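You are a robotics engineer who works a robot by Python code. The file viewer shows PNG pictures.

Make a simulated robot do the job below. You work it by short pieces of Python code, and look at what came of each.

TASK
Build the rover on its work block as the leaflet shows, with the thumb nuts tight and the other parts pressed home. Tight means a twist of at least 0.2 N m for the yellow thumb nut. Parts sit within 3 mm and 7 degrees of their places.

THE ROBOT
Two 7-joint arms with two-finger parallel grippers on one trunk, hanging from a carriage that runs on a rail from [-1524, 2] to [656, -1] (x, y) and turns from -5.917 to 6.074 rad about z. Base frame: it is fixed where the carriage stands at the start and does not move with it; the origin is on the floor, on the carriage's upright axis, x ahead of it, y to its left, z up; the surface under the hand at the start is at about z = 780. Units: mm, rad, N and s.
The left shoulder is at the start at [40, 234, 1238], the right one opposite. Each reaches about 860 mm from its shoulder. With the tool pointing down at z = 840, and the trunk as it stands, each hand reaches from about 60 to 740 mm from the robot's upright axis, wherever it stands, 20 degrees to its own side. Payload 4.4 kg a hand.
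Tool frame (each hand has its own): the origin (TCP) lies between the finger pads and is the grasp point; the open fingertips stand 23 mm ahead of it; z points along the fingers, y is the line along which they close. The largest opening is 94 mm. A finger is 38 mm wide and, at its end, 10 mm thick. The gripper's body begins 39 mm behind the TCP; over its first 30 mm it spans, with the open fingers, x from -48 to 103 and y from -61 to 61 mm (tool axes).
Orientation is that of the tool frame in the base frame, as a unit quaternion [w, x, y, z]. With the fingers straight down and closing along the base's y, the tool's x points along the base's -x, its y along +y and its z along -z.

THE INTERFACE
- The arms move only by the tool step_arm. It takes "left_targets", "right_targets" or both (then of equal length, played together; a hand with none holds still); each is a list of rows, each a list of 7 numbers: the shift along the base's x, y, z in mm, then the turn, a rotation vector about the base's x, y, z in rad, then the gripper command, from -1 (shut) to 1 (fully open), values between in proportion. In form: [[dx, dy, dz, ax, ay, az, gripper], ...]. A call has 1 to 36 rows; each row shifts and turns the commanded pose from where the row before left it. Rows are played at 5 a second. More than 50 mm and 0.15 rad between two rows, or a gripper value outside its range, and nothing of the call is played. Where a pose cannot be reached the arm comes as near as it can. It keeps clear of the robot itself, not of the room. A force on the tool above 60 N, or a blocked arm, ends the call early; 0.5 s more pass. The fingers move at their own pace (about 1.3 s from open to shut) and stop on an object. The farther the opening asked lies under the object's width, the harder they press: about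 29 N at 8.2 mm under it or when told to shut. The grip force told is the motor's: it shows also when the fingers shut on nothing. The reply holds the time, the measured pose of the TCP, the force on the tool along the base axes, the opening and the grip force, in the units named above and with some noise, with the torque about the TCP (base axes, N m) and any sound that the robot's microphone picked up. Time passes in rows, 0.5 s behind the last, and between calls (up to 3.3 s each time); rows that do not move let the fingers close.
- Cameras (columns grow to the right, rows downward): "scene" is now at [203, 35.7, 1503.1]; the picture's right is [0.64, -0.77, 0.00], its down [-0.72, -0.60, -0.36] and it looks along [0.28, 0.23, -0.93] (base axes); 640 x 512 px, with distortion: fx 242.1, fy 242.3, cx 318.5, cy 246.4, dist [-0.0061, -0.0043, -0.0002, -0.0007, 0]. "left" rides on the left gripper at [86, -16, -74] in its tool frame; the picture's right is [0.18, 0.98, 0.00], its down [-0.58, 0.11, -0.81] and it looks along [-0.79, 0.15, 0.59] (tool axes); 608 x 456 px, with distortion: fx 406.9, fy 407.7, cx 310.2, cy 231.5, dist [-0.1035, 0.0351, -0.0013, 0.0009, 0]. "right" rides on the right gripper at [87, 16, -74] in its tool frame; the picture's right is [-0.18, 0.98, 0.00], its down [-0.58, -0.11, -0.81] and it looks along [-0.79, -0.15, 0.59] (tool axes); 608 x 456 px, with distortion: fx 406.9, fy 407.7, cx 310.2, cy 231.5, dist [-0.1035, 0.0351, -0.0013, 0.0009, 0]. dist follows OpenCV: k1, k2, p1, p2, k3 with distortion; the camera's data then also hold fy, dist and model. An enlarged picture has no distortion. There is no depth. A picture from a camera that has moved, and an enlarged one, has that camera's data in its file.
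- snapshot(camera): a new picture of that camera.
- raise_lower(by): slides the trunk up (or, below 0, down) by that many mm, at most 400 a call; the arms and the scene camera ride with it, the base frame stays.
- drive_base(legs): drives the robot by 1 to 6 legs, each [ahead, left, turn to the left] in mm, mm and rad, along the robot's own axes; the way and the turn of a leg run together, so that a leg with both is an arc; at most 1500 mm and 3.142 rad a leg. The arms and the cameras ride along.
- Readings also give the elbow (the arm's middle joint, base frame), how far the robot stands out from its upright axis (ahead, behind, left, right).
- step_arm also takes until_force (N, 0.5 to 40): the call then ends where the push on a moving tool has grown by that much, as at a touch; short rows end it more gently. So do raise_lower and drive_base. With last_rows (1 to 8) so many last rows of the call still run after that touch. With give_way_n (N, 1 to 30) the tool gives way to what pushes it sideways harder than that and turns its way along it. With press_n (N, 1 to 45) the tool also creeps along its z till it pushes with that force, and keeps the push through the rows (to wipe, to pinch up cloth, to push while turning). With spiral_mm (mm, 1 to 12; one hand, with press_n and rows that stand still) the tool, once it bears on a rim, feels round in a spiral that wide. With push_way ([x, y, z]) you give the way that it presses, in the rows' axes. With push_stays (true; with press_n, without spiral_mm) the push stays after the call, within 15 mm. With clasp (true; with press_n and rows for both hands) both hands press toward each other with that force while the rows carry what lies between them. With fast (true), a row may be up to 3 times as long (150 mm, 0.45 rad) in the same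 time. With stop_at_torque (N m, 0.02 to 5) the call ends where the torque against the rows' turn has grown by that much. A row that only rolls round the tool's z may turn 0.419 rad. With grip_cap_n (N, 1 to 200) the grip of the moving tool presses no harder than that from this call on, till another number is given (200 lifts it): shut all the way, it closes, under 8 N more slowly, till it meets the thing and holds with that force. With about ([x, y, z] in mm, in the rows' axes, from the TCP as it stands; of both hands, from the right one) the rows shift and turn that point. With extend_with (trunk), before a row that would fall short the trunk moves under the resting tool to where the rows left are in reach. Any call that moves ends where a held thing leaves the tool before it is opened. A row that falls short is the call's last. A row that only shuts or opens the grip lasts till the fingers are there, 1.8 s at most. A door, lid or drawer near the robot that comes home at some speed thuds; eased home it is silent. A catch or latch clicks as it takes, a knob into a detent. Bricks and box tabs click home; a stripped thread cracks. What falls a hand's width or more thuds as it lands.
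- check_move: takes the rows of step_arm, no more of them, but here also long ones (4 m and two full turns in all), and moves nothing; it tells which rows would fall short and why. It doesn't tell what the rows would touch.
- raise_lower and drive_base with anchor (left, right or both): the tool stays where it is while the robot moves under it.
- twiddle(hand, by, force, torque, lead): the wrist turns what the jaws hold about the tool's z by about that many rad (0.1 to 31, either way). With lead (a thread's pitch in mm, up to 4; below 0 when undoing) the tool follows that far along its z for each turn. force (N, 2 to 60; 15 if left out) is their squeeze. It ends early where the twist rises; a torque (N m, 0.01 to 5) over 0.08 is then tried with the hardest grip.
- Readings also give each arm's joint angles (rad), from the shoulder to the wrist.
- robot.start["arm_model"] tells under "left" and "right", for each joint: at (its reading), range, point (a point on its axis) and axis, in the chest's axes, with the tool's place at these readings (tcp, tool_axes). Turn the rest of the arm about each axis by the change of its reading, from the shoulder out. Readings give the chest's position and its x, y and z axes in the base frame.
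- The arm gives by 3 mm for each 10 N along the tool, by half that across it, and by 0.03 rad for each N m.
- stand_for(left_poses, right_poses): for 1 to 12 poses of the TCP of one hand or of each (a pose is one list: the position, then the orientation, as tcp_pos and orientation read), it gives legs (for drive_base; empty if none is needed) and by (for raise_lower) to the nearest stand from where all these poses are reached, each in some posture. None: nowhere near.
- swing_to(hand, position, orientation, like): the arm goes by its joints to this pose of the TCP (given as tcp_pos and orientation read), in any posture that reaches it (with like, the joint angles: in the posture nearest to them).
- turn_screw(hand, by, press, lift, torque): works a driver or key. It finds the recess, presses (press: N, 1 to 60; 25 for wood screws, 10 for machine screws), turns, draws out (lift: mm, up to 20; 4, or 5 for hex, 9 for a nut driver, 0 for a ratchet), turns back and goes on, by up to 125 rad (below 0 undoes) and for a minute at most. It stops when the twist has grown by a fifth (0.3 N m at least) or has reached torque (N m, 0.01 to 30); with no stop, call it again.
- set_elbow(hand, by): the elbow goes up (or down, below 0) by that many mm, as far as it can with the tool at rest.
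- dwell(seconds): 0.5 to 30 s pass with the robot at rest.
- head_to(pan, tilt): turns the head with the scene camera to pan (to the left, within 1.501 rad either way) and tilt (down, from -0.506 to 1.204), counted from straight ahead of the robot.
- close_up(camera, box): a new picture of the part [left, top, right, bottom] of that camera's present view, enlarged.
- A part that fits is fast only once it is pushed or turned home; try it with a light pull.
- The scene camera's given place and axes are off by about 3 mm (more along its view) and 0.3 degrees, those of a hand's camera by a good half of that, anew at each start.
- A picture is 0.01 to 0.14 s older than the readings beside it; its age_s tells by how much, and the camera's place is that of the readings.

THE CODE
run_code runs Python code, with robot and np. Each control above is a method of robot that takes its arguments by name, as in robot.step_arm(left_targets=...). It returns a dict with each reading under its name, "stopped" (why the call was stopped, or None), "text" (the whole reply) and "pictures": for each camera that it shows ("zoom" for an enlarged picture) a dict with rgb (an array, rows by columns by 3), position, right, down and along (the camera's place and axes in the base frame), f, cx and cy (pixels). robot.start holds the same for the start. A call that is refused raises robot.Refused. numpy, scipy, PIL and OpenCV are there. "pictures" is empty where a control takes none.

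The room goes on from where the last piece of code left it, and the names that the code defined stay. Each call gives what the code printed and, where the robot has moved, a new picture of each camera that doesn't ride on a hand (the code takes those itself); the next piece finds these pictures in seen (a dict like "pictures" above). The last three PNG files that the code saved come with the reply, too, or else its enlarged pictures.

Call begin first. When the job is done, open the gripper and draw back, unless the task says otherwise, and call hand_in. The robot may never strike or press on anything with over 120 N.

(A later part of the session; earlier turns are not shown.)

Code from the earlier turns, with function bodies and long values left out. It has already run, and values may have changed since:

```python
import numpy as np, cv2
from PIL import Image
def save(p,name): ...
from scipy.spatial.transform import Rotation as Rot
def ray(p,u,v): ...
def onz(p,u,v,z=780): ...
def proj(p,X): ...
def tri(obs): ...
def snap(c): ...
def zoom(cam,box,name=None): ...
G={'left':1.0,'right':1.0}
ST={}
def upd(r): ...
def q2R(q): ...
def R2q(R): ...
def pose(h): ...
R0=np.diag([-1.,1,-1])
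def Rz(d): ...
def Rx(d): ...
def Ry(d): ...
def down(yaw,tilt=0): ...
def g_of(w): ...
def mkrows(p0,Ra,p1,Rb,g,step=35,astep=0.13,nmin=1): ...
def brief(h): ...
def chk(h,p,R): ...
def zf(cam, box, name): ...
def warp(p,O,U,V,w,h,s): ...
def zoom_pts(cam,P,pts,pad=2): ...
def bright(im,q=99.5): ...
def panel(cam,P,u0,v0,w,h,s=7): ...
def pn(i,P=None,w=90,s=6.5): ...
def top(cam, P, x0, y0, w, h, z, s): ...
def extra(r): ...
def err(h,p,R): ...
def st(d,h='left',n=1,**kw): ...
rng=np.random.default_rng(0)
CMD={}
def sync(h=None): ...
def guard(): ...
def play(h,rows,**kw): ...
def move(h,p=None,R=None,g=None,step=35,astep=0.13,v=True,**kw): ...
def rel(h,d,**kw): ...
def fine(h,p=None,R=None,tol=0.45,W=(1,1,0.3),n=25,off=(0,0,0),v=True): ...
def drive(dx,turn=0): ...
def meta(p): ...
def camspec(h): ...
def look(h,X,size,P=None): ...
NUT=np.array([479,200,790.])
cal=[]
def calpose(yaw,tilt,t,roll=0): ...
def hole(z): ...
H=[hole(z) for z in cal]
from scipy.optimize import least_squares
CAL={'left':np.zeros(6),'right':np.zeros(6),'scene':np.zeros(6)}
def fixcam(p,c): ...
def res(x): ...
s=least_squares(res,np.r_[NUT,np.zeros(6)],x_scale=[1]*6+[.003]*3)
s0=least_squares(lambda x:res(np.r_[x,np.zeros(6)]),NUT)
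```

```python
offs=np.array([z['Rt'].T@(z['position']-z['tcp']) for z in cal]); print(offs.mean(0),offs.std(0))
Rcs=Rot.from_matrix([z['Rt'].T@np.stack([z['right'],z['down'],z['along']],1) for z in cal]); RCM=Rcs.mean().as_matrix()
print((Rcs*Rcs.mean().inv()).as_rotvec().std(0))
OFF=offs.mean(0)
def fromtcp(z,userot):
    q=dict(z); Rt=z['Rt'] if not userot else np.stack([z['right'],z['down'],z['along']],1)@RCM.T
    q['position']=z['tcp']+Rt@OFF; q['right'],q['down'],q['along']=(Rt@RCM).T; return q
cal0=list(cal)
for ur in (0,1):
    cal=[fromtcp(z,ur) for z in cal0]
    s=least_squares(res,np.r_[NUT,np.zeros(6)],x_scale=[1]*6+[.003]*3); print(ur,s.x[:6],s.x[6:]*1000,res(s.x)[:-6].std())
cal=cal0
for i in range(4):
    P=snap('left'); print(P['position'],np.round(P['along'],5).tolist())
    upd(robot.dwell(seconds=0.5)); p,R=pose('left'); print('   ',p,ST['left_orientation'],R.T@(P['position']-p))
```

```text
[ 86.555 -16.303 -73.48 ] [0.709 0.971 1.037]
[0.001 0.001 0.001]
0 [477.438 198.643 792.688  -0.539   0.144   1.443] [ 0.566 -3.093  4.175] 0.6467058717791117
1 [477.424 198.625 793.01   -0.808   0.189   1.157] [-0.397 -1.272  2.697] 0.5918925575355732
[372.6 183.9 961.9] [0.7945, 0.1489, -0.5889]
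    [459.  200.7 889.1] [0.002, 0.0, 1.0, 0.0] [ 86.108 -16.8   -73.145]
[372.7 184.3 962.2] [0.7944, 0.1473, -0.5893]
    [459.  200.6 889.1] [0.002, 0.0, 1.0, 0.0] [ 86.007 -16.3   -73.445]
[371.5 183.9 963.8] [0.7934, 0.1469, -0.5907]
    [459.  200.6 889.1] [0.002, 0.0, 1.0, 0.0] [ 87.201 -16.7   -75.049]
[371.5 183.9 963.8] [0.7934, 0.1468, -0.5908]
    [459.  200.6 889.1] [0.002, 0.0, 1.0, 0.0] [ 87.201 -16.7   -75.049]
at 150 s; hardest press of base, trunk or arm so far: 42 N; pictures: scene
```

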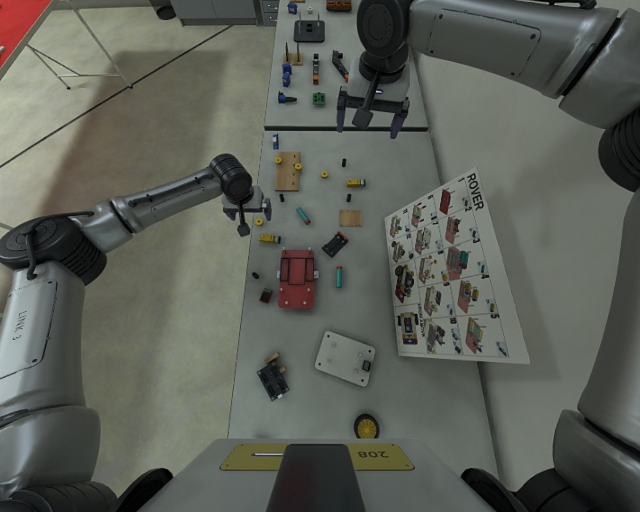

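```python
P=snap('left'); uv=proj(P,[477.2,198.7,792])[0]; box=[uv[0]-51,uv[1]-38,uv[0]+51,uv[1]+38]
Z0=zoom('left',box); h0=hole(Z0)[1]; X0=onz(Z0,*h0,792)
def seen_shift():
    z=zoom('left',box); h=hole(z)[1]; return X0-onz(Z0,*h,792), z['position']-Z0['position']
p0=pose('left')[0]; c=np.zeros(3)
for d in [(0,0,0)]*3+[(.5,0,0)]*4+[(-.5,0,0)]*4+[(0,.5,0)]*4+[(0,-.5,0)]*4+[(0,0,10),(0,0,-10),(10,0,0),(-10,0,0),(0,10,0),(0,-10,0)]:
    c+=d; p=st(d)
    if np.abs(c).max()<5:
        a,b=seen_shift(); print(c,'img',np.round(a[:2],2),'tcp',p-p0,'cam',b)
save(Z0,'a.png')
```

```text
[0. 0. 0.] img [ 0.01 -0.01] tcp [0. 0. 0.] cam [0. 0. 0.]
[0. 0. 0.] img [-0.01  0.  ] tcp [0. 0. 0.] cam [0. 0. 0.]
[0. 0. 0.] img [-0.01  0.  ] tcp [0. 0. 0.] cam [0. 0. 0.]
[0.5 0.  0. ] img [-0.01 -0.01] tcp [0. 0. 0.] cam [0. 0. 0.]
[1. 0. 0.] img [0.8  0.14] tcp [ 1.2 -0.5  0.5] cam [ 1.4  0.7 -0.4]
[1.5 0.  0. ] img [1.86 0.07] tcp [2.1 0.3 1.6] cam [ 2.3 -0.2 -1.4]
[2. 0. 0.] img [ 2.02 -0.05] tcp [2.  0.2 1.6] cam [ 2.2 -0.2 -1.4]
[1.5 0.  0. ] img [ 2.04 -0.09] tcp [2.  0.2 1.6] cam [ 2.2 -0.3 -1.4]
[1. 0. 0.] img [ 1.21 -0.19] tcp [ 3.1 -1.1  0.4] cam [2.9 1.7 0.1]
[0.5 0.  0. ] img [ 1.   -0.08] tcp [ 3.1 -1.   0.3] cam [2.9 1.7 0. ]
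[0. 0. 0.] img [-0.03 -0.14] tcp [ 0.6 -1.2  0.2] cam [ 1.   1.7 -1.2]
[0.  0.5 0. ] img [-0.08  1.1 ] tcp [0.4 0.9 0.2] cam [ 0.9  2.2 -1.7]
[0. 1. 0.] img [-0.12  0.95] tcp [0.4 0.8 0.2] cam [ 0.9  2.  -1.7]
[0.  1.5 0. ] img [-0.13  0.99] tcp [0.4 0.8 0.2] cam [ 0.9  2.1 -1.7]
[0. 2. 0.] img [0.4  2.17] tcp [0.5 1.5 2.3] cam [1.9 3.  0. ]
[0.  1.5 0. ] img [1.04 0.88] tcp [1.6 1.3 0. ] cam [ 2.   2.4 -1.3]
[0. 1. 0.] img [0.04 0.62] tcp [0.9 0.1 0.6] cam [ 1.3  1.3 -1.2]
[0.  0.5 0. ] img [-0.02  0.74] tcp [0.9 0.2 0.5] cam [ 1.3  1.4 -1.3]
[0. 0. 0.] img [-0.03 -0.26] tcp [ 1.  -1.1  1. ] cam [ 1.6 -1.1 -0.4]
[0. 0. 0.] img [ 0.88 -0.47] tcp [ 0.5 -1.6  0.6] cam [ 0.9  0.2 -1.2]
[0. 0. 0.] img [-0.22 -0.29] tcp [ 0.4 -0.5  0.2] cam [ 1.7 -0.3 -1.1]
[0. 0. 0.] img [ 0.35 -0.47] tcp [0.7 0.  2. ] cam [0.2 1.7 0.5]
at 162 s; hardest press of base, trunk or arm so far: 42 N; pictures: scene, a.png
```

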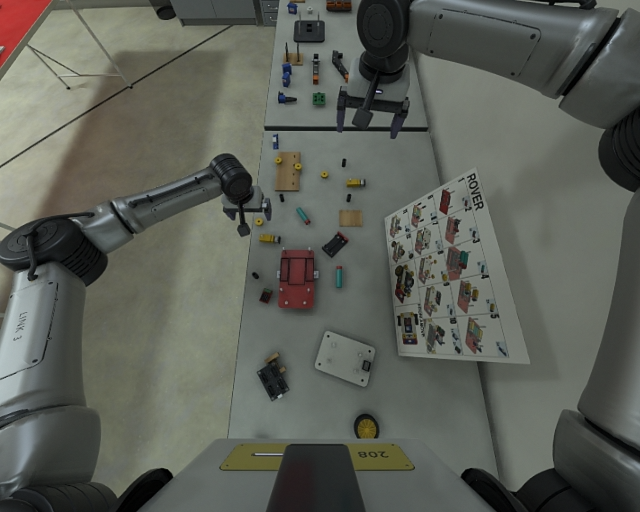

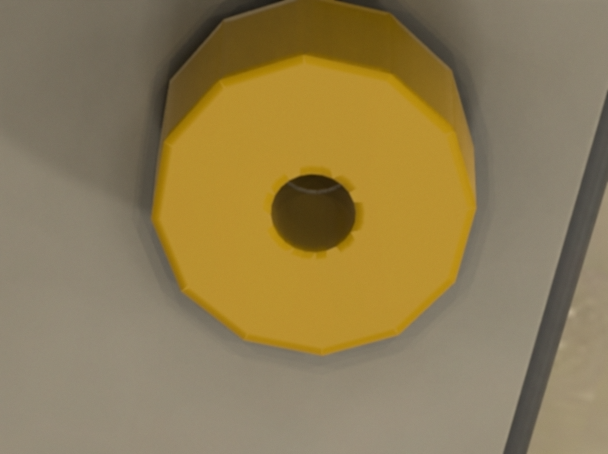

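```python
args=[(0,0,(-40,0,120)),(40,0,(-30,20,130)),(80,0,(-30,-20,125)),(80,20,(10,0,130)),(40,-15,(-70,0,110)),(0,15,(-10,-10,200)),(0,0,(-80,40,230)),(-40,0,(-10,-30,115)),(-40,20,(0,20,110)),(-80,0,(-40,10,120)),(-80,25,(0,0,100)),(-80,0,(-30,0,140),20),(-120,0,(-50,-30,200)),(-120,15,(-20,30,120)),(-160,0,(-30,0,120)),(-160,25,(0,0,110)),(-120,-15,(-60,0,100)),(-60,0,(-30,0,130),-20),(0,0,(-20,0,100))]
cm=[]
for a in args:
    R=Rz(a[0])@Ry(a[1])@Rx(a[3] if len(a)>3 else 0)@R0; cm.append((NUT-R@np.array(a[2],float),R))
print(np.array([np.r_[z['tcp']-p, z['position']-p-R@OFF, Rot.from_matrix(np.stack([z['right'],z['down'],z['along']],1)@RCM.T@R.T).as_rotvec()*1000] for z,(p,R) in zip(cal0,cm)]).round(1))
def blend(z,p,R,w,wr):
    q=dict(z); Rm=np.stack([z['right'],z['down'],z['along']],1)@RCM.T
    Rt=Rot.from_rotvec(wr*Rot.from_matrix(Rm@R.T).as_rotvec()).as_matrix()@R
    pm=0.5*(z['tcp']+z['position']-Rm@OFF)
    q['position']=p+w*(pm-p)+Rt@OFF; q['right'],q['down'],q['along']=(Rt@RCM).T; return q
for w,wr in [(0,0),(0,1),(.3,.3),(.3,.7),(.5,.5),(.5,1),(.7,.7),(1,1)]:
    cal=[blend(z,p,R,w,wr) for z,(p,R) in zip(cal0,cm)]
    s=least_squares(res,np.r_[NUT,np.zeros(6)],x_scale=[1]*6+[.003]*3); print(w,wr,s.x[:6],s.x[6:]*1000,res(s.x)[:-6].std())
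```

```text
[[-0.1 -0.8 -0.7 -0.4 -1.2 -0.5 -2.8  2.3 -0.9]
 [ 0.1 -1.   0.7  1.4 -2.1 -0.2  5.   5.5 10.5]
 [ 1.2  0.2  0.1  0.5 -0.3 -0.3 -0.   3.8  2.6]
 [ 0.   1.8  0.1 -1.1  2.  -2.3 -2.3  3.8  0.6]
 [ 0.  -1.8  0.1 -1.8 -0.3 -0.5  0.5 -4.6 -0.7]
 [-0.2  0.9 -0.8 -1.2  1.1  0.8 -1.4 -3.7 -4.9]
 [-1.   0.2  0.1 -0.6  0.3  1.6  0.9 -2.8  1.4]
 [-1.2 -0.4  0.8 -0.6 -0.4 -0.1 -4.8  1.5 -1.4]
 [-0.2  0.3  0.6 -0.9 -1.5  0.4  2.3 -1.3  2.2]
 [-0.8  0.2  1.7 -1.8  0.   0.7  2.5  1.3 -3. ]
 [-0.5  0.9 -0.2 -0.9 -0.3 -0.5  4.6  1.   2.5]
 [ 0.7 -0.1 -0.4 -0.9 -0.3  0.8 -0.7 -0.9  5.2]
 [-1.5  0.4  0.2 -1.2  0.3  0.5 -1.8  1.5  2.5]
 [-0.2  0.4 -0.3  0.7 -1.1  0.2  1.6 -0.3  0.8]
 [ 0.2  0.3 -0.3 -0.7  1.  -0.1 -3.6 -1.6  2.5]
 [ 0.5  0.6  0.  -0.9  0.6  0.4  0.9 -2.2  2.8]
 [-0.1 -0.5 -0.2 -0.3  1.8 -0.8 -1.   1.7  0.9]
 [ 0.8  0.6  0.9  0.2  1.7 -0.1 -4.  -0.6 -0.8]
 [-0.1  0.4 -1.1  0.2  0.2 -1.6 -0.5 -3.3  1. ]]
0 0 [477.4   198.723 792.488  -1.259  -0.411  -2.029] [-5.957  0.996 -0.327] 0.5502656629359182
0 1 [477.279 198.658 793.095  -1.099   0.673  -1.399] [-1.516  0.052 -1.118] 0.4368035214081239
0.3 0.3 [477.341 198.685 792.427  -0.971  -0.012  -1.203] [-3.142 -0.137 -0.105] 0.45770418052590234
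0.3 0.7 [477.292 198.659 792.67   -0.908   0.421  -0.949] [-1.364 -0.512 -0.42 ] 0.40424973034714456
0.5 0.5 [477.301 198.66  792.391  -0.781   0.255  -0.658] [-1.273 -0.883  0.042] 0.42346553416181243
0.5 1 [477.24  198.628 792.705  -0.704   0.801  -0.357] [ 0.928 -1.342 -0.368] 0.3817446851985114
0.7 0.7 [477.261 198.635 792.358  -0.594   0.523  -0.117] [ 0.59  -1.622  0.188] 0.4181086987099201
1 1 [477.201 198.598 792.315  -0.316   0.925   0.687] [ 3.372 -2.719  0.406] 0.4650123802420318
at 162 s; hardest press of base, trunk or arm so far: 42 N; pictures: none, as the robot has not moved
```

```python
cal=[blend(z,p,R,.45,1) for z,(p,R) in zip(cal0,cm)]
s=least_squares(res,np.r_[NUT,np.zeros(6)],x_scale=[1]*6+[.003]*3); CAL['left']=s.x[3:]; NUT1=s.x[:3]
def bestpose(h,z):
    Rm=np.stack([z['right'],z['down'],z['along']],1)@RCM.T
    U,_,Vt=np.linalg.svd(Rm); Rm=U@Vt
    pm=0.5*(pose(h)[0]+z['position']-Rm@OFF); c=CMD[h]['p']
    if np.linalg.norm(pm-c)<3 and np.linalg.norm(ST[h+'_wrist_force'])<4: pm=c+0.45*(pm-c)
    return pm,Rm
def fixpic(h,z):
    if h!='left': return z
    p,R=bestpose(h,z); q=dict(z); q['position']=p+R@OFF; q=fixcam(q,CAL[h]); q['tcp']=p; q['Rt']=R; return q
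def snap(c): return fixpic(c,robot.snapshot(camera=c)['pictures'][c])
def zoom(cam,box,name=None):
    p=fixpic(cam,robot.close_up(camera=cam,box=[float(b) for b in box])['pictures']['zoom'])
    if name: save(p,name)
    return p
def look(h,X,size,P=None):
    P=P or snap(h); uv=proj(P,X)[0]; dist=(np.array(X)-P['position'])@P['along']
    H,W=P['rgb'].shape[:2]
    hw=min(W/2,max(size/2*P['f']/dist,W/12)); hh=hw*H/W
    u=np.clip(uv[0],hw,W-hw); v=np.clip(uv[1],hh,H-hh)
    return zoom(h,[max(0,u-hw),max(0,v-hh),min(W,u+hw),min(H,v+hh)])
def grid(im,o,du,dv,s,stepmm=10,col=(255,255,0)):
    # labels along the borders: value = o + d*pixel/s
    im=np.ascontiguousarray(im); H,W=im.shape[:2]; ov=im.copy()
    for ax,(o_,d_,N) in enumerate([(o[0],du,W),(o[1],dv,H)]):
        lo,hi=sorted([o_,o_+d_*N/s])
        for val in np.arange(np.ceil(lo/stepmm)*stepmm,hi,stepmm):
            px=int(round((val-o_)/d_*s))
            if ax==0: cv2.line(ov,(px,0),(px,H),col,1)
            else: cv2.line(ov,(0,px),(W,px),col,1)
    im=cv2.addWeighted(im,0.75,ov,0.25,0)
    for ax,(o_,d_,N) in enumerate([(o[0],du,W),(o[1],dv,H)]):
        lo,hi=sorted([o_,o_+d_*N/s])
        for val in np.arange(np.ceil(lo/stepmm)*stepmm,hi,stepmm):
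            px=int(round((val-o_)/d_*s)); pos=(px+2,11) if ax==0 else (1,px-2)
            cv2.putText(im,'%d'%val,pos,cv2.FONT_HERSHEY_SIMPLEX,0.38,(0,0,0),3); cv2.putText(im,'%d'%val,pos,cv2.FONT_HERSHEY_SIMPLEX,0.38,col,1)
    return im
move('left',[420,220,1050],down(0))
Rg=down(0,-55); move('left',[470,200,1130],Rg,g=g_of(30),step=20,astep=.08)
P=snap('scene'); p,R=pose('left')
O=p+R@np.array([0,70,40.]); U=-R[:,1]; V=-R[:,2]
z=zoom_pts('scene',P,[O,O+140*U,O+130*V,O+140*U+130*V]); a=grid(bright(warp(z,O,U,V,140,130,4.5)),(70,40),-1,-1,4.5)
print(R.T@(P['position']-p))
Rg2=Rg@Rz(90); print(Rg2[:,0])
if Rg2[1,0]<0: Rg2=Rg@Rz(-90)
move('left',None,Rg2)
P=snap('scene'); p,R=pose('left'); print(R.T@(P['position']-p))
O=p+R@np.array([130,0,40.]); U=-R[:,0]; V=-R[:,2]
z=zoom_pts('scene',P,[O,O+200*U,O+170*V,O+200*U+170*V]); b=grid(bright(warp(z,O,U,V,200,170,4.5)),(130,40),-1,-1,4.5)
Image.fromarray(a).save('a.png');Image.fromarray(b).save('b.png')
```

```text
left p [ 421.5  219.2 1049.6] yaw -0.0 z [ 0.004  0.    -1.   ] F [-0.2, 0.4, 0.3] M [-0.01, 0.01, 0.02] w 94.2 gf 0.1 elb [221.5, 479.2, 1209.6] stop: None
left p [ 470.3  199.6 1132.1] yaw 0.2 z [ 0.818  0.002 -0.575] F [-0.2, 0.2, 1.3] M [0.0, -0.03, 0.0] w 30.2 gf 0.1 elb [201.2, 499.2, 1212.0] stop: None
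[ -98.775 -198.018 -506.559]
[-0.  1. -0.]
left p [ 469.5  199.9 1130.9] yaw -89.9 z [ 0.818  0.001 -0.575] F [0.5, 0.9, -0.1] M [0.0, -0.01, 0.0] w 30.2 gf 0.1 elb [203.0, 489.4, 1291.9] stop: None
[-198.698  103.206 -508.288]
at 169 s; hardest press of base, trunk or arm so far: 42 N; pictures: scene, a.png, b.png
```

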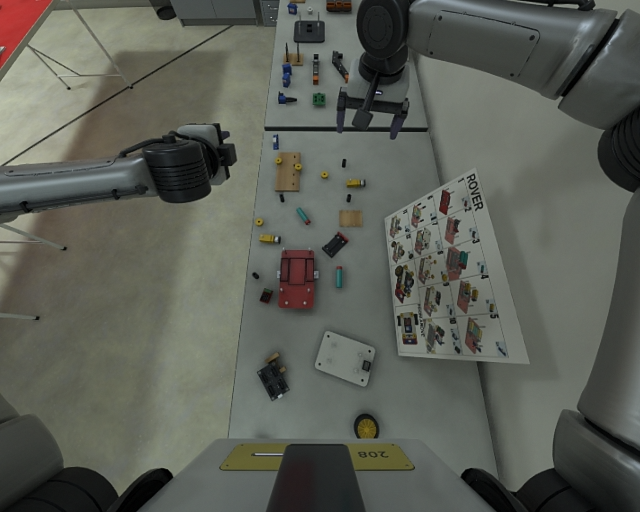

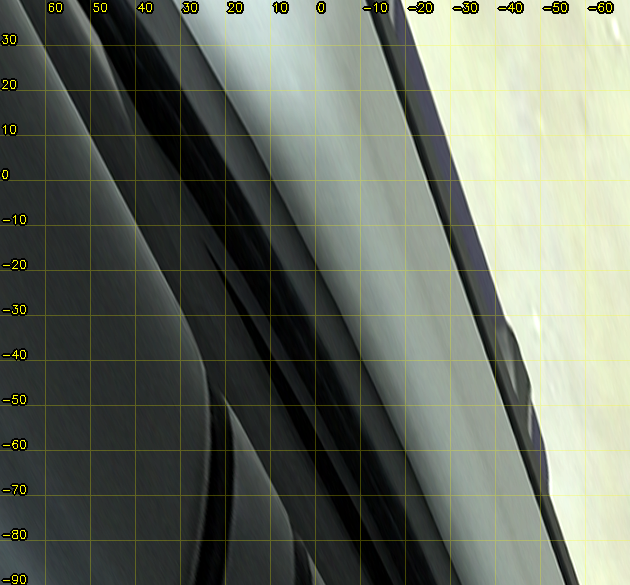

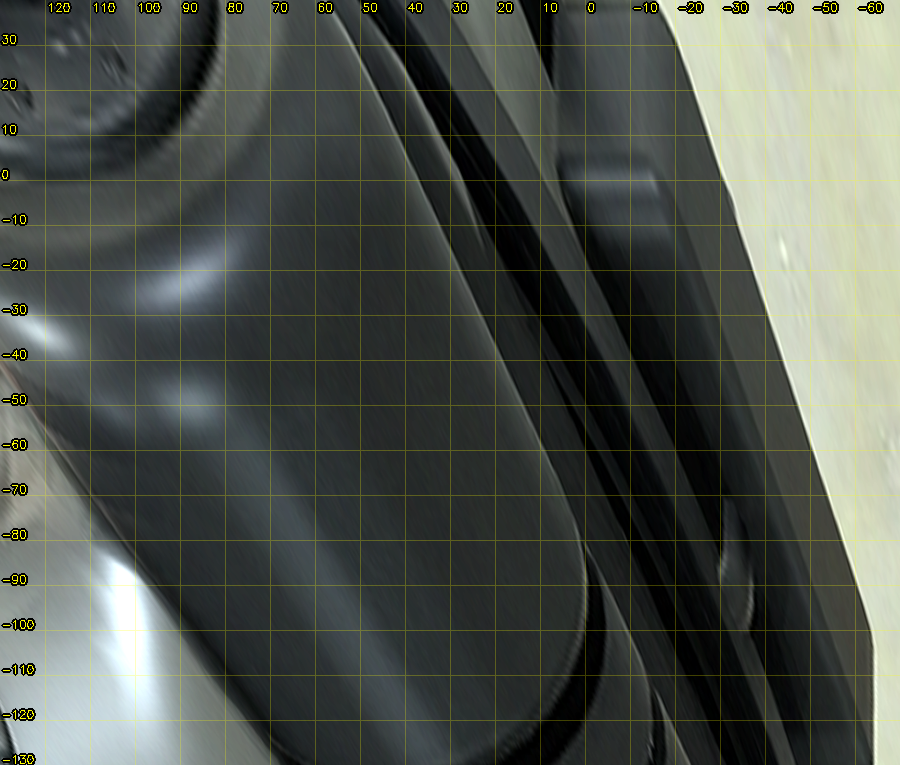

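```python
def frame(z,x):
    z=np.array(z,float);z/=np.linalg.norm(z);x=np.array(x,float);x-=z*(x@z);x/=np.linalg.norm(x);return np.stack([x,np.cross(z,x),z],1)
tp=np.array([400,140,1130.]); vd=tp-P['position']; vd/=np.linalg.norm(vd); zt=np.cross(vd,[0,0,1.]); print(zt)
Ra=frame(zt,np.cross(zt,vd)); print(Ra)
Rb=frame(zt,-vd)
move('left',[420,220,1130],Rg2)
chk('left',tp,Ra)
```

```text
[ 0.281 -0.58   0.   ]
[[ 0.688 -0.58   0.436]
 [ 0.333 -0.281 -0.9  ]
 [ 0.645  0.764  0.   ]]
left p [ 418.9  219.  1129.9] yaw -89.6 z [ 0.818  0.002 -0.575] F [0.1, 0.0, 0.8] M [-0.02, -0.04, -0.01] w 30.2 gf 0.1 elb [178.3, 517.9, 1286.4] stop: None
every row is in reach
at 170 s; hardest press of base, trunk or arm so far: 42 N; pictures: scene
```

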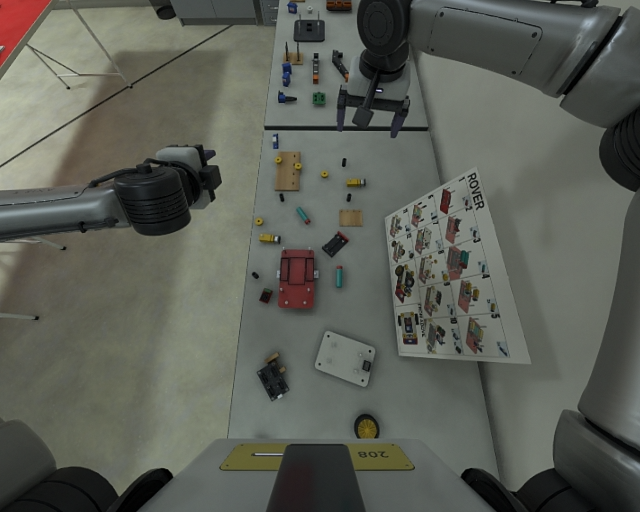

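```python
move('left',tp,Ra)
P=snap('scene'); p,R=pose('left'); print(R.T@(P['position']-p))
O=p+R@np.array([130,0,40.]); U=-R[:,0]; V=-R[:,2]
z=zoom_pts('scene',P,[O,O+200*U,O+170*V,O+200*U+170*V]); b=grid(bright(warp(z,O,U,V,200,170,4.5)),(130,40),-1,-1,4.5)
move('left',tp,Rb)
P=snap('scene'); p,R=pose('left'); print(R.T@(P['position']-p))
O=p+R@np.array([0,70,40.]); U=-R[:,1]; V=-R[:,2]
z=zoom_pts('scene',P,[O,O+140*U,O+130*V,O+140*U+130*V]); a=grid(bright(warp(z,O,U,V,140,130,5.5)),(70,40),-1,-1,5.5)
Image.fromarray(a).save('a.png');Image.fromarray(b).save('b.png')
```

```text
left p [ 399.9  140.7 1129.2] yaw 115.8 z [ 0.437 -0.9    0.002] F [0.1, 0.5, 0.1] M [-0.01, -0.03, 0.0] w 30.2 gf 0.1 elb [114.8, 530.4, 1087.1] stop: None
[ -0.985 492.705   0.877]
left p [ 401.3  141.4 1131.5] yaw 115.5 z [ 0.433 -0.901 -0.004] F [-0.1, -0.7, 0.1] M [0.03, 0.0, 0.02] w 30.2 gf 0.0 elb [99.0, 501.5, 1035.8] stop: None
[492.03    4.438   0.178]
at 176 s; hardest press of base, trunk or arm so far: 42 N; pictures: scene, a.png, b.png
```

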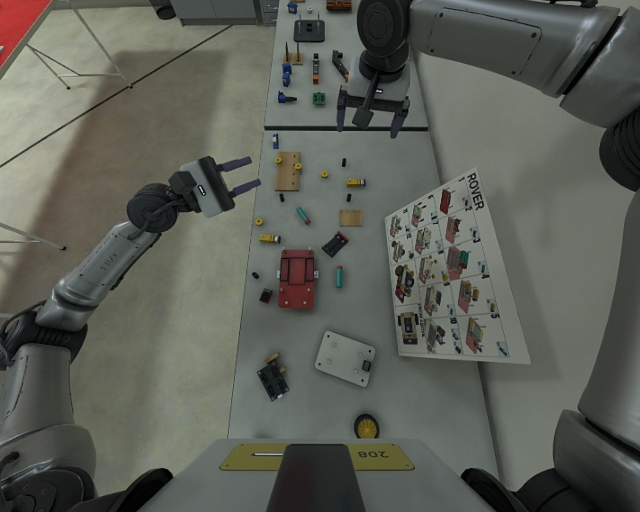

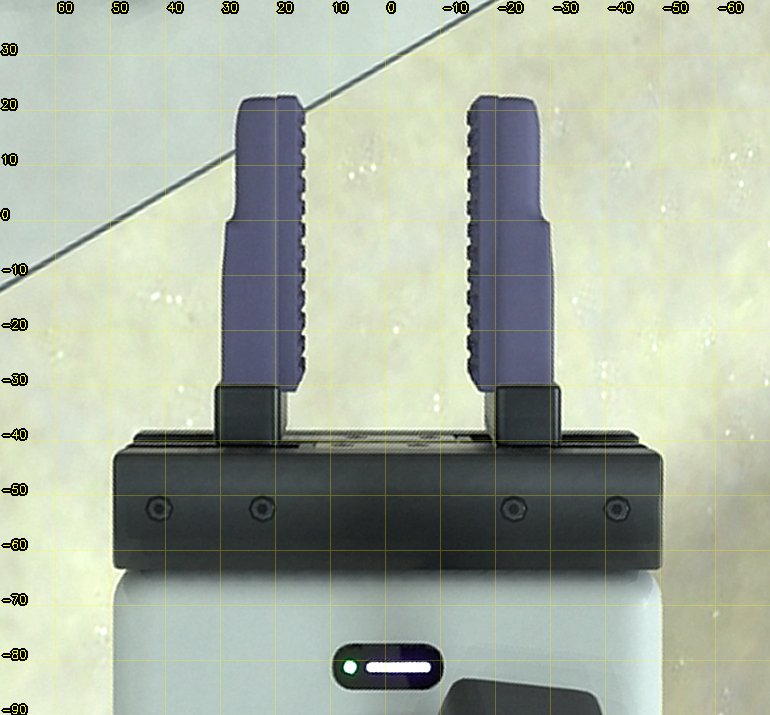

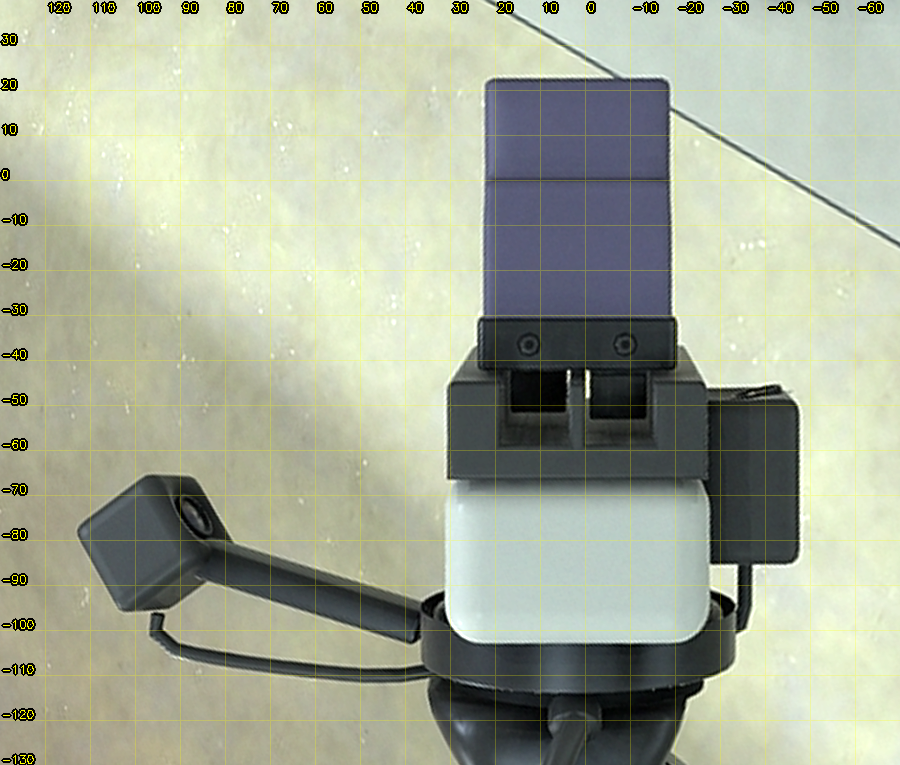

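```python
move('left',[420,220,1100],Rg2,g=1.0); move('left',[380,180,1020],down(-90))
def view(X,yaw,tilt=0,t=(-30,0,130),size=100,h='left',roll=0):
    R=Rz(yaw)@Ry(tilt)@Rx(roll)@R0; p=np.array(X,float)-R@np.array(t,float)
    r=move(h,p,R,v=False)
    if r['stopped']: raise RuntimeError(r['stopped'])
    return look(h,X,size)
CH=np.array([285,66,820.])
V1=view(CH,-90,10,(-30,0,170),200); save(V1,'a.png')
V2=view(CH,-180,10,(-30,0,170),200); save(V2,'b.png')
V3=view(CH,0,5,(-30,0,170),200); save(V3,'c.png'); brief('left'); print(ST['left_joint angles'])
```

```text
left p [ 421.5  219.  1098.7] yaw -89.8 z [ 0.821  0.003 -0.571] F [0.6, -0.4, -0.1] M [0.01, 0.03, -0.01] w 93.4 gf 0.1 elb [146.5, 478.9, 1053.7] stop: None
left p [ 380.4  180.8 1020.1] yaw -90.0 z [-0.003  0.    -1.   ] F [0.3, 0.2, -0.2] M [-0.02, -0.02, 0.01] w 93.4 gf 0.0 elb [210.5, 446.6, 1096.3] stop: None
left p [271.5  65.3 992.2] yaw 0.1 z [-0.088  0.004 -0.996] F [0.4, 0.0, 0.4] M [-0.02, -0.03, 0.02] w 93.4 gf 0.1 elb [252.0, 388.9, 1109.8] stop: None
[1.168, 0.496, -1.393, 2.126, 1.347, -1.738, 1.583]
at 194 s; hardest press of base, trunk or arm so far: 42 N; pictures: scene, a.png, b.png, c.png
```

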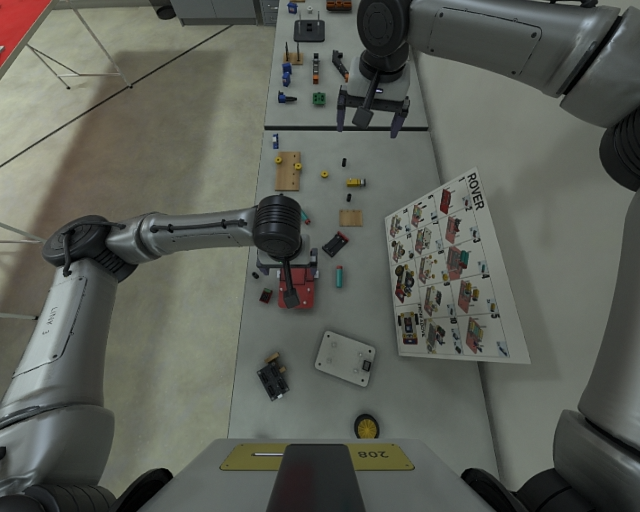

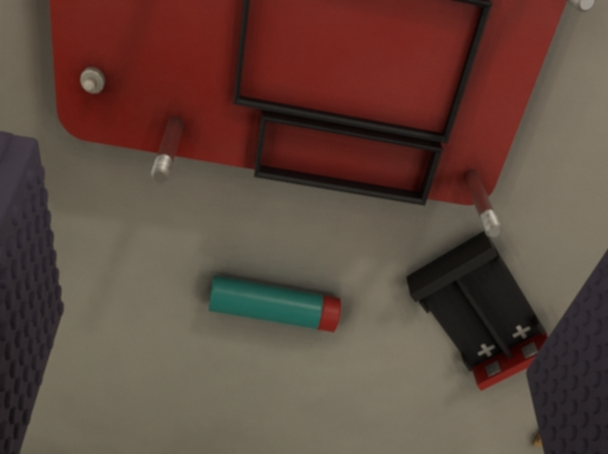

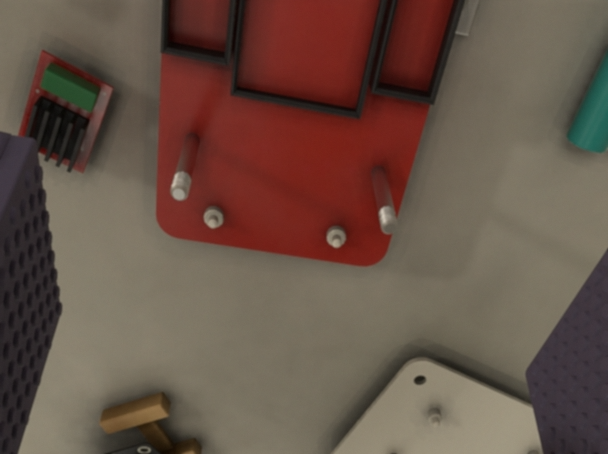

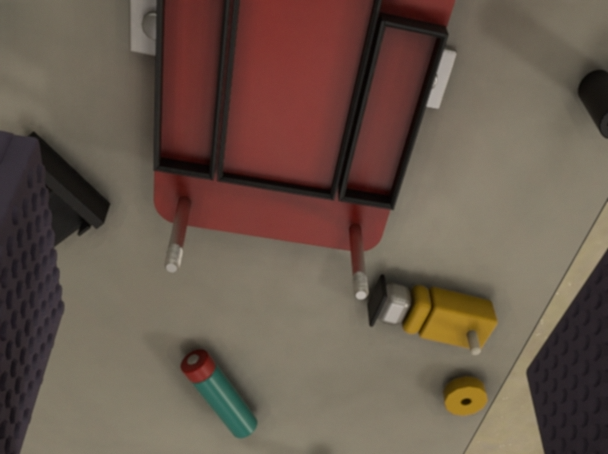

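```python
def view(X,yaw,tilt=0,dist=220,size=100,h='left',roll=0):
    t=OFF+dist*np.array([-0.61,0.115,0.783])
    R=Rz(yaw)@Ry(tilt)@Rx(roll)@R0; p=np.array(X,float)-R@t
    r=move(h,p,R,v=False)
    if r['stopped']: raise RuntimeError(r['stopped'])
    return look(h,X,size)
CH=np.array([283,64,830.])
V3=view(CH,0,0,300,200); save(V3,'c.png')
V1=view(CH,-90,0,300,200); save(V1,'a.png')
V2=view(CH,-180,0,300,200); save(V2,'b.png'); brief('left'); print(ST['left_joint angles'])
```

```text
left p [378.8  82.2 991.4] yaw -179.8 z [-0.     0.006 -1.   ] F [-0.4, 0.9, 0.5] M [0.01, 0.03, 0.01] w 93.4 gf 0.1 elb [276.2, 387.7, 1199.4] stop: None
[1.461, 0.499, -1.676, 1.836, 1.435, -1.452, -1.794]
at 201 s; hardest press of base, trunk or arm so far: 42 N; pictures: scene, c.png, a.png, b.png
```

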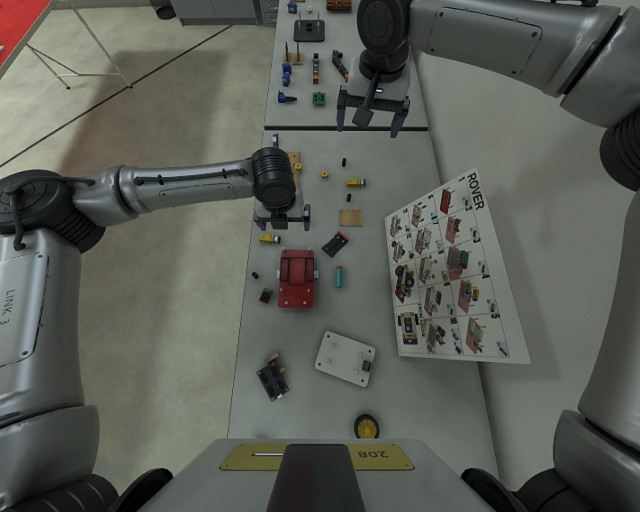

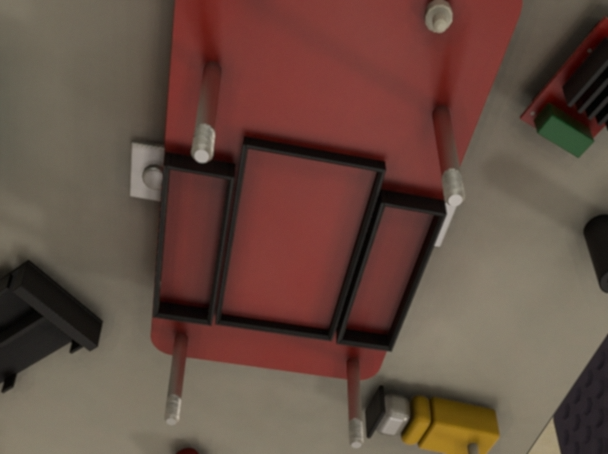

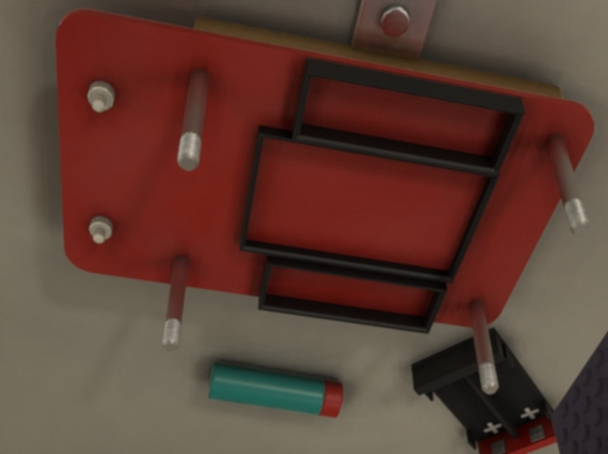

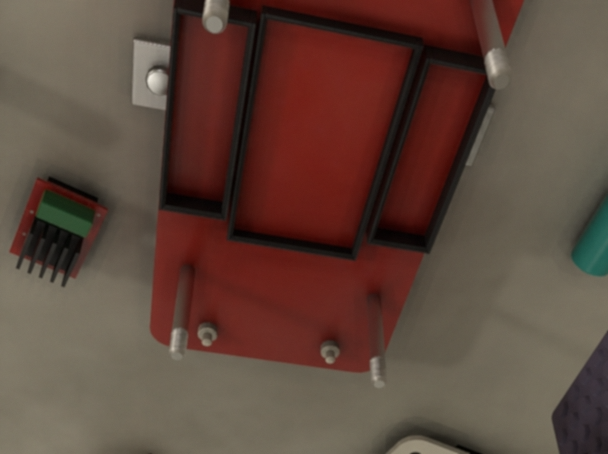

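```python
pts={'sFL':[(V3,202,156),(V1,170,343),(V2,378,384)],'sFR':[(V3,455,200),(V1,188,164),(V2,177,354)],'sRL':[(V3,172,418),(V1,490,388),(V2,499,82)],'sRR':[(V3,357,442),(V1,578,225),(V2,215,23)],
'pegR':[(V3,438,24),(V1,98,106),(V2,208,341)],'pegL':[(V1,98,238),(V2,330,359)],
'mFL':[(V3,244,140),(V1,240,250),(V2,356,259)],'mFR':[(V3,385,165),(V1,259,130),(V2,228,239)],'mRL':[(V3,216,324),(V1,452,281),(V2,424,42)],
'lFL':[(V3,164,160),(V1,258,308),(V2,428,252)],'rFR':[(V3,446,208),(V1,306,74),(V2,159,209)],'rRR':[(V3,392,350),(V1,524,113)],'lRL':[(V3,154,316),(V1,429,332)],
'footFR':[(V3,441,108),(V1,198,74),(V2,186,268)],'footRL':[(V3,181,334),(V1,477,303)]}
for k,o in pts.items(): print(k,*tri(o))
def rect(p,x0,y0,z,w=100,h=100,s=6,gs=10,q=99.7,yaw=0):
    U=Rz(yaw)@np.array([0,-1.,0]);V=Rz(yaw)@np.array([-1.,0,0]);O=np.array([x0,y0,z])-U*w/2-V*h/2
    im=bright(warp(p,O,U,V,w,h,s),q)
    if not gs: return im
    return grid(im,(y0+w/2,x0+h/2) if yaw==0 else (w/2,h/2),-1,-1,s,gs)
def out(ims,name='a.png'):
    H=max(i.shape[0] for i in ims)
    Image.fromarray(np.hstack([np.pad(i,((0,H-i.shape[0]),(0,4),(0,0))) for i in ims])).save(name)
```

```text
sFL [241.845  27.853 855.391] [0.96, 0.88, 0.52]
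sFR [242.684 101.682 855.506] [0.38, 0.2, 0.39]
sRL [359.864  26.946 855.145] [0.61, 0.53, 0.57]
sRR [360.464 101.204 854.715] [0.5, 0.35, 0.21]
pegR [212.212  90.32  816.791] [0.53, 0.22, 0.35]
pegL [211.831  38.962 817.335] [0.11, 0.11]
mFL [262.747  39.825 813.268] [0.46, 0.6, 0.36]
mFR [262.835  88.531 812.789] [0.52, 0.62, 0.56]
mRL [346.166  39.73  813.66 ] [0.38, 0.32, 0.2]
lFL [273.236  14.793 816.027] [0.59, 0.58, 0.69]
rFR [273.709 113.238 816.578] [0.85, 0.92, 0.97]
rRR [344.269 113.005 817.124] [0.2, 0.2]
lRL [344.295  14.54  816.418] [0.01, 0.01]
footFR [241.819 102.049 808.382] [0.71, 0.13, 0.8]
footRL [361.824  25.664 807.291] [0.3, 0.3]
at 201 s; hardest press of base, trunk or arm so far: 42 N; pictures: none, as the robot has not moved
```

```python
Va=view([305,64,813],-180,25,210,120); Vb=view([305,64,813],-90,25,210,120)
out([rect(Va,305,64,813,110,100,5.5,q=99),rect(Vb,305,64,816,110,100,5.5,q=99)],'a.png')
HO=[402,-48,790]
H1=view(HO,-45,15,200,110); H2=view(HO,-135,15,200,110)
out([bright(H1['rgb'],90),bright(H2['rgb'],90)],'b.png'); brief('left')
```

```text
left p [407.8 -34.7 879.8] yaw -135.3 z [ 0.184  0.187 -0.965] F [0.5, -0.3, 0.4] M [0.02, 0.0, 0.01] w 93.4 gf 0.0 elb [299.9, 228.7, 1155.4] stop: None
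at 210 s; hardest press of base, trunk or arm so far: 42 N; pictures: scene, a.png, b.png
```

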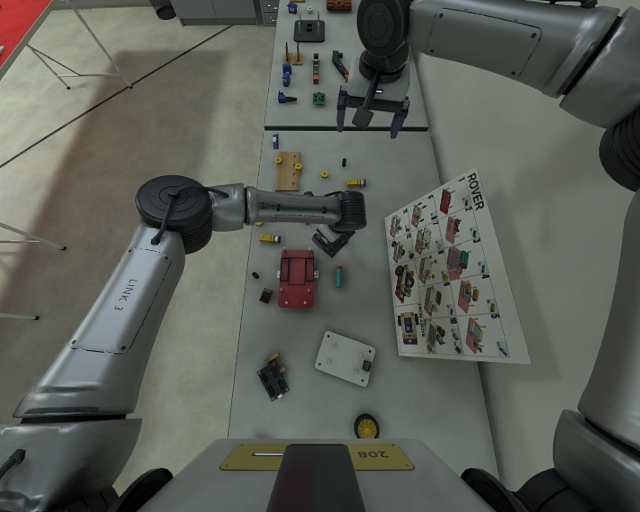

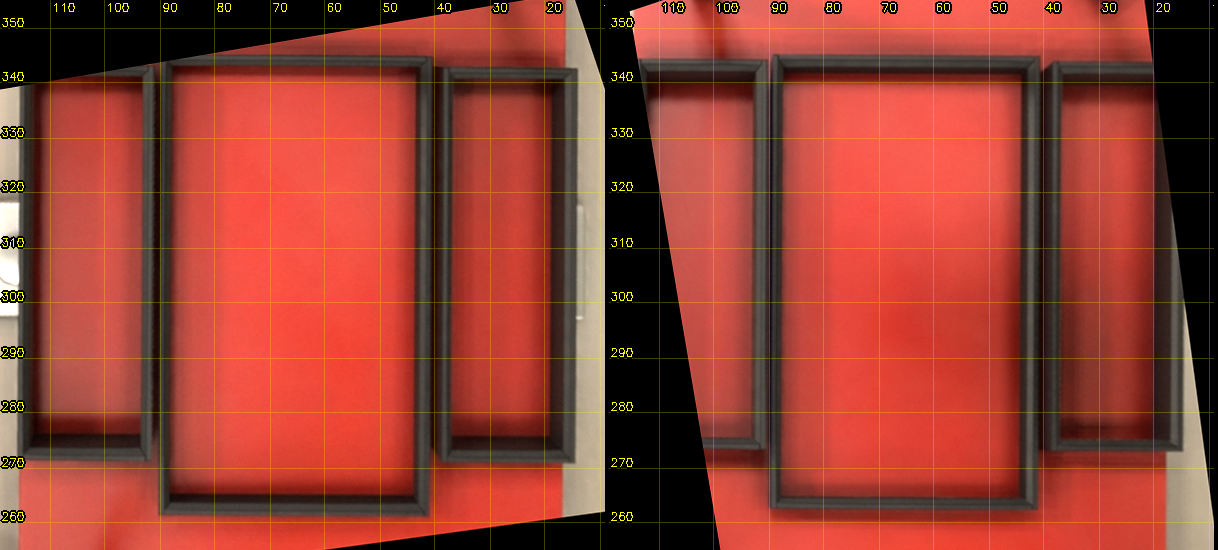

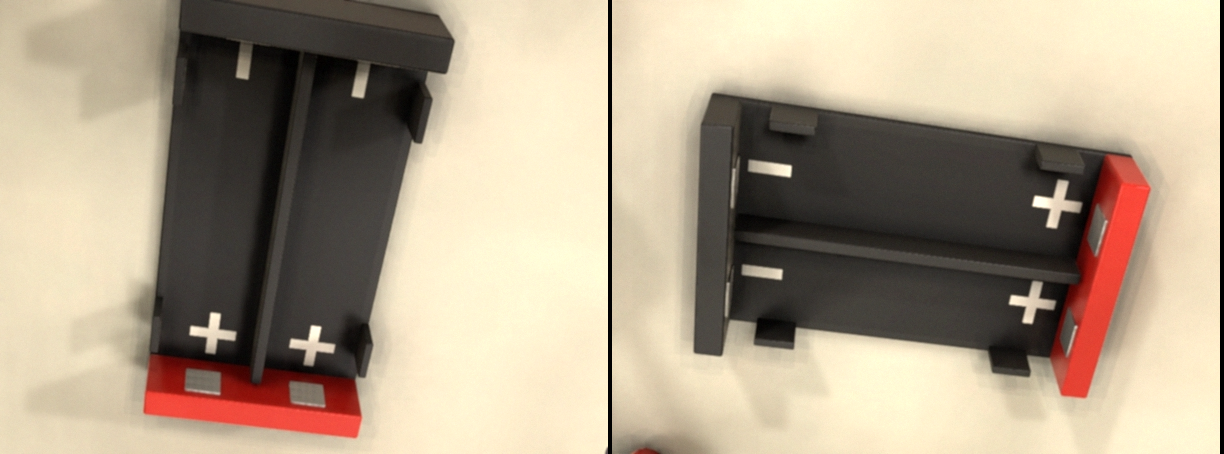

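```python
pts={'rA':[(H1,358,437),(H2,537,188)],'rB':[(H1,144,412),(H2,474,396)],'bA':[(H1,453,41),(H2,91,123)],'bB':[(H1,181,3),(H2,82,352)],'biA':[(H1,448,72),(H2,120,126)],'biB':[(H1,181,31),(H2,111,355)],
'plusA':[(H1,312,345),(H2,445,203)],'plusB':[(H1,213,333),(H2,420,302)],'rib':[(H1,257,383),(H2,467,279)],'clipA':[(H1,366,376),(H2,470,168)]}
T={}
for k,o in pts.items(): T[k]=tri(o)[0]; print(k,*tri(o))
c=(T['rA']+T['rB']+T['bA']+T['bB'])/4; d=(T['rA']+T['rB']-T['bA']-T['bB'])/2
print(c,np.linalg.norm(d),np.degrees(np.arctan2(d[1],d[0])),np.linalg.norm(T['rA']-T['rB']),np.linalg.norm(T['bA']-T['bB']))
```

```text
rA [441.508 -62.113 798.796] [0.02, 0.02]
rB [411.413 -93.874 797.688] [0.07, 0.07]
bA [386.166  -8.51  798.024] [0.19, 0.19]
bB [356.287 -39.762 799.329] [0.84, 0.84]
biA [389.777 -11.57  798.325] [0.13, 0.13]
biB [359.77  -43.096 798.568] [0.14, 0.14]
plusA [425.866 -61.803 783.299] [0.13, 0.13]
plusB [411.261 -76.608 783.827] [0.11, 0.11]
rib [422.322 -73.655 791.77 ] [0.06, 0.06]
clipA [433.455 -54.433 793.068] [0.0, 0.0]
[398.844 -51.065 798.459] 77.14679024192601 -44.27731029494036 43.768539891282025 43.257024253534766
at 210 s; hardest press of base, trunk or arm so far: 42 N; pictures: none, as the robot has not moved
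```

```python
def grip(h,w,n=1):
    g=-1.0 if w<=0 else g_of(w)
    r=play(h,[[0,0,0,0,0,0,g]]*n); brief(h); return r
def boxseg(c,s,R=np.eye(3)):
    c=np.array(c,float);s=np.array(s,float)/2;S=[]
    for ax in range(3):
        for a in(-1,1):
            for b in(-1,1):
                v=np.zeros(3);v[(ax+1)%3]=a;v[(ax+2)%3]=b;e=np.zeros(3);e[ax]=1
                S.append((c+R@((v-e)*s),c+R@((v+e)*s)))
    return S
def circseg(c,r,R=np.eye(3),n=24):
    P=[np.array(c,float)+R@np.array([r*np.cos(t),r*np.sin(t),0]) for t in np.linspace(0,2*np.pi,n+1)]
    return list(zip(P[:-1],P[1:]))
def tow(z,S): return [(z['tcp']+z['Rt']@a,z['tcp']+z['Rt']@b) for a,b in S]
def draw(z,*layers,q=97,k=1):
    im=np.ascontiguousarray(bright(z['rgb'],q))
    if k!=1: im=cv2.resize(im,None,fx=k,fy=k,interpolation=cv2.INTER_CUBIC)
    for S,col in zip(layers,[(0,255,0),(0,255,255),(255,0,255),(255,255,0)]):
        for a,b in S:
            uv=(proj(z,[a,b])+0.5)*k-0.5
            if np.abs(uv).max()<1e4: cv2.line(im,tuple((uv[0]*16).astype(int)),tuple((uv[1]*16).astype(int)),col,1,cv2.LINE_AA,4)
    return im
def totool(z,u,v,zt=None,ax=2):
    o,d=ray(z,u,v); o=z['Rt'].T@(o-z['tcp']); d=z['Rt'].T@d; return o+d*(zt-o[ax])/d[ax]
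def lookt(t,size,h='left'):
    P=snap(h); return look(h,P['tcp']+P['Rt']@np.array(t,float),size,P)
hc=np.array([398.9,-51.1])
move('left',[*hc,900],down(-44),v=False); move('left',[*hc,850],down(45.9),g=g_of(90))
z=look('left',[*hc,790],110); out([draw(z,boxseg([*hc,789.2],[77.2,43.5,18.4],Rz(-44.1)))]); print(ST['left_joint angles'])
```

```text
left p [398.9 -51.6 848.3] yaw 46.3 z [-0.003  0.003 -1.   ] F [-0.1, -0.5, 0.2] M [-0.02, -0.03, 0.01] w 89.6 gf 0.0 elb [263.3, 242.1, 1057.5] stop: None
[1.047, 0.096, -1.475, 1.321, 1.059, -1.485, 2.025]
at 216 s; hardest press of base, trunk or arm so far: 42 N; pictures: scene, a.png
```

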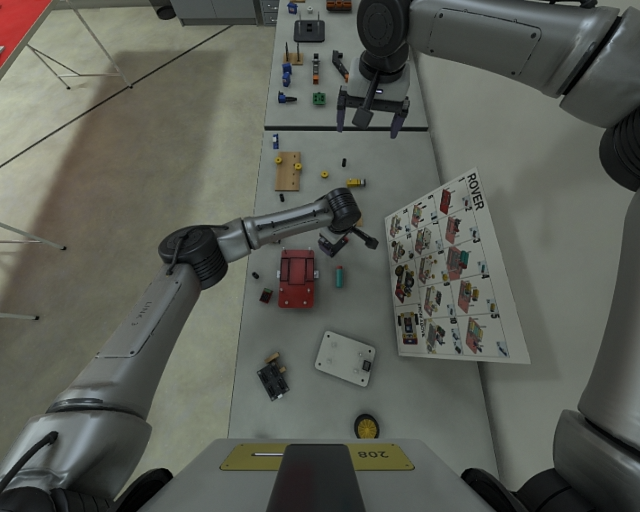

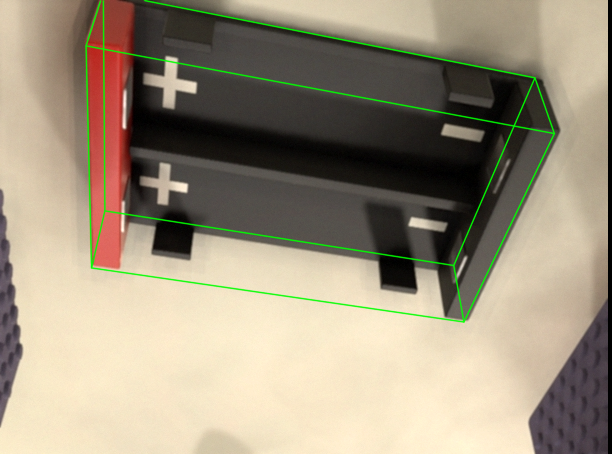

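```python
move('left',[*hc,811],step=6,until_force=5)
grip('left',0)
z0=lookt([0,0,20],110)
rel('left',[0,0,30],step=10); rel('left',[0,0,60])
z=lookt([0,0,20],110)
HT=boxseg([0,0,21.8],[43.5,77.2,18.4])
out([draw(z0,tow(z0,HT)),draw(z,tow(z,HT))])
```

```text
left p [399.5 -53.2 811.8] yaw 45.9 z [-0.004  0.    -1.   ] F [0.1, 0.1, -0.6] M [-0.01, 0.01, 0.0] w 89.6 gf 0.0 elb [256.5, 232.1, 1043.8] stop: None
left p [399.5 -53.1 812.1] yaw 45.9 z [-0.004  0.    -1.   ] F [0.2, 0.0, 0.4] M [-0.03, 0.02, 0.01] w 76.8 gf 28.7 elb [256.5, 232.1, 1043.8] stop: None
left p [398.6 -51.7 840.8] yaw 45.9 z [-0.004  0.    -1.   ] F [0.5, -0.4, -0.3] M [0.02, 0.02, 0.03] w 76.8 gf 29.2 elb [259.1, 240.0, 1053.3] stop: None
left p [399.5 -51.4 902.6] yaw 45.9 z [-0.004  0.    -1.   ] F [-1.0, -0.6, -0.7] M [-0.02, 0.0, 0.02] w 76.8 gf 28.9 elb [278.9, 249.6, 1079.5] stop: None
at 222 s; hardest press of base, trunk or arm so far: 42 N; pictures: scene, a.png
```

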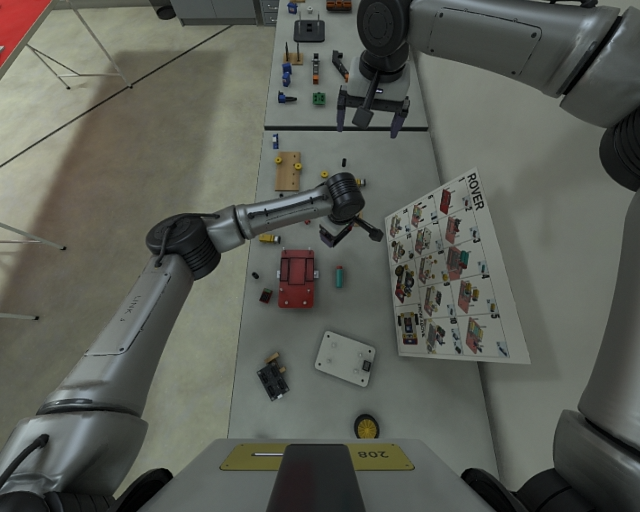

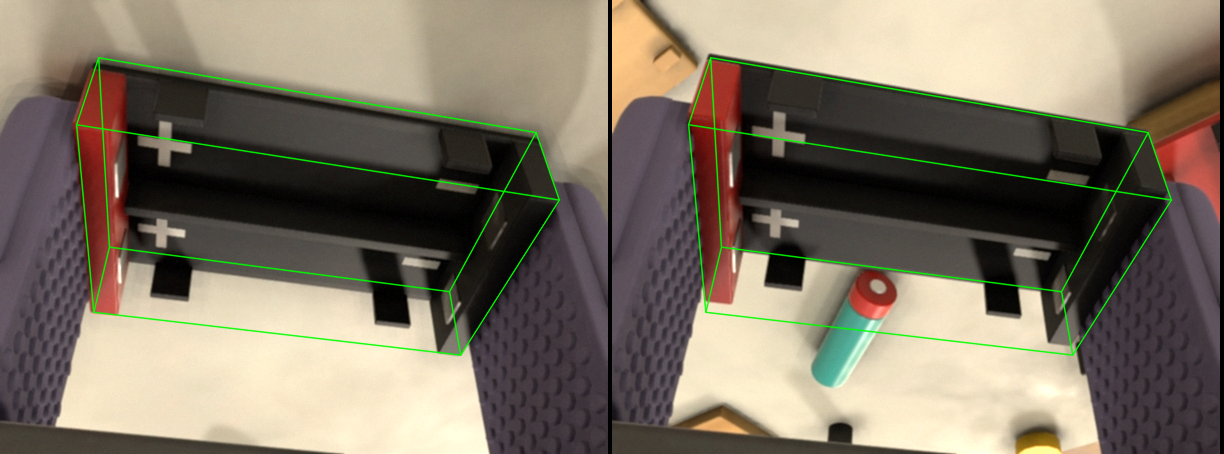

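```python
za=z
move('left',[380,-20,905],down(-20),v=False); move('left',[304.3,64.5,900],down(-90))
z=lookt([0,0,20],110)
out([draw(z,tow(z,HT),q=85,k=2)])
```

```text
left p [303.6  64.3 899.8] yaw -89.8 z [-0.     0.003 -1.   ] F [0.4, 0.6, -0.4] M [0.0, 0.0, 0.03] w 76.8 gf 29.6 elb [267.6, 382.1, 1132.1] stop: None
at 226 s; hardest press of base, trunk or arm so far: 42 N; pictures: scene, a.png
```

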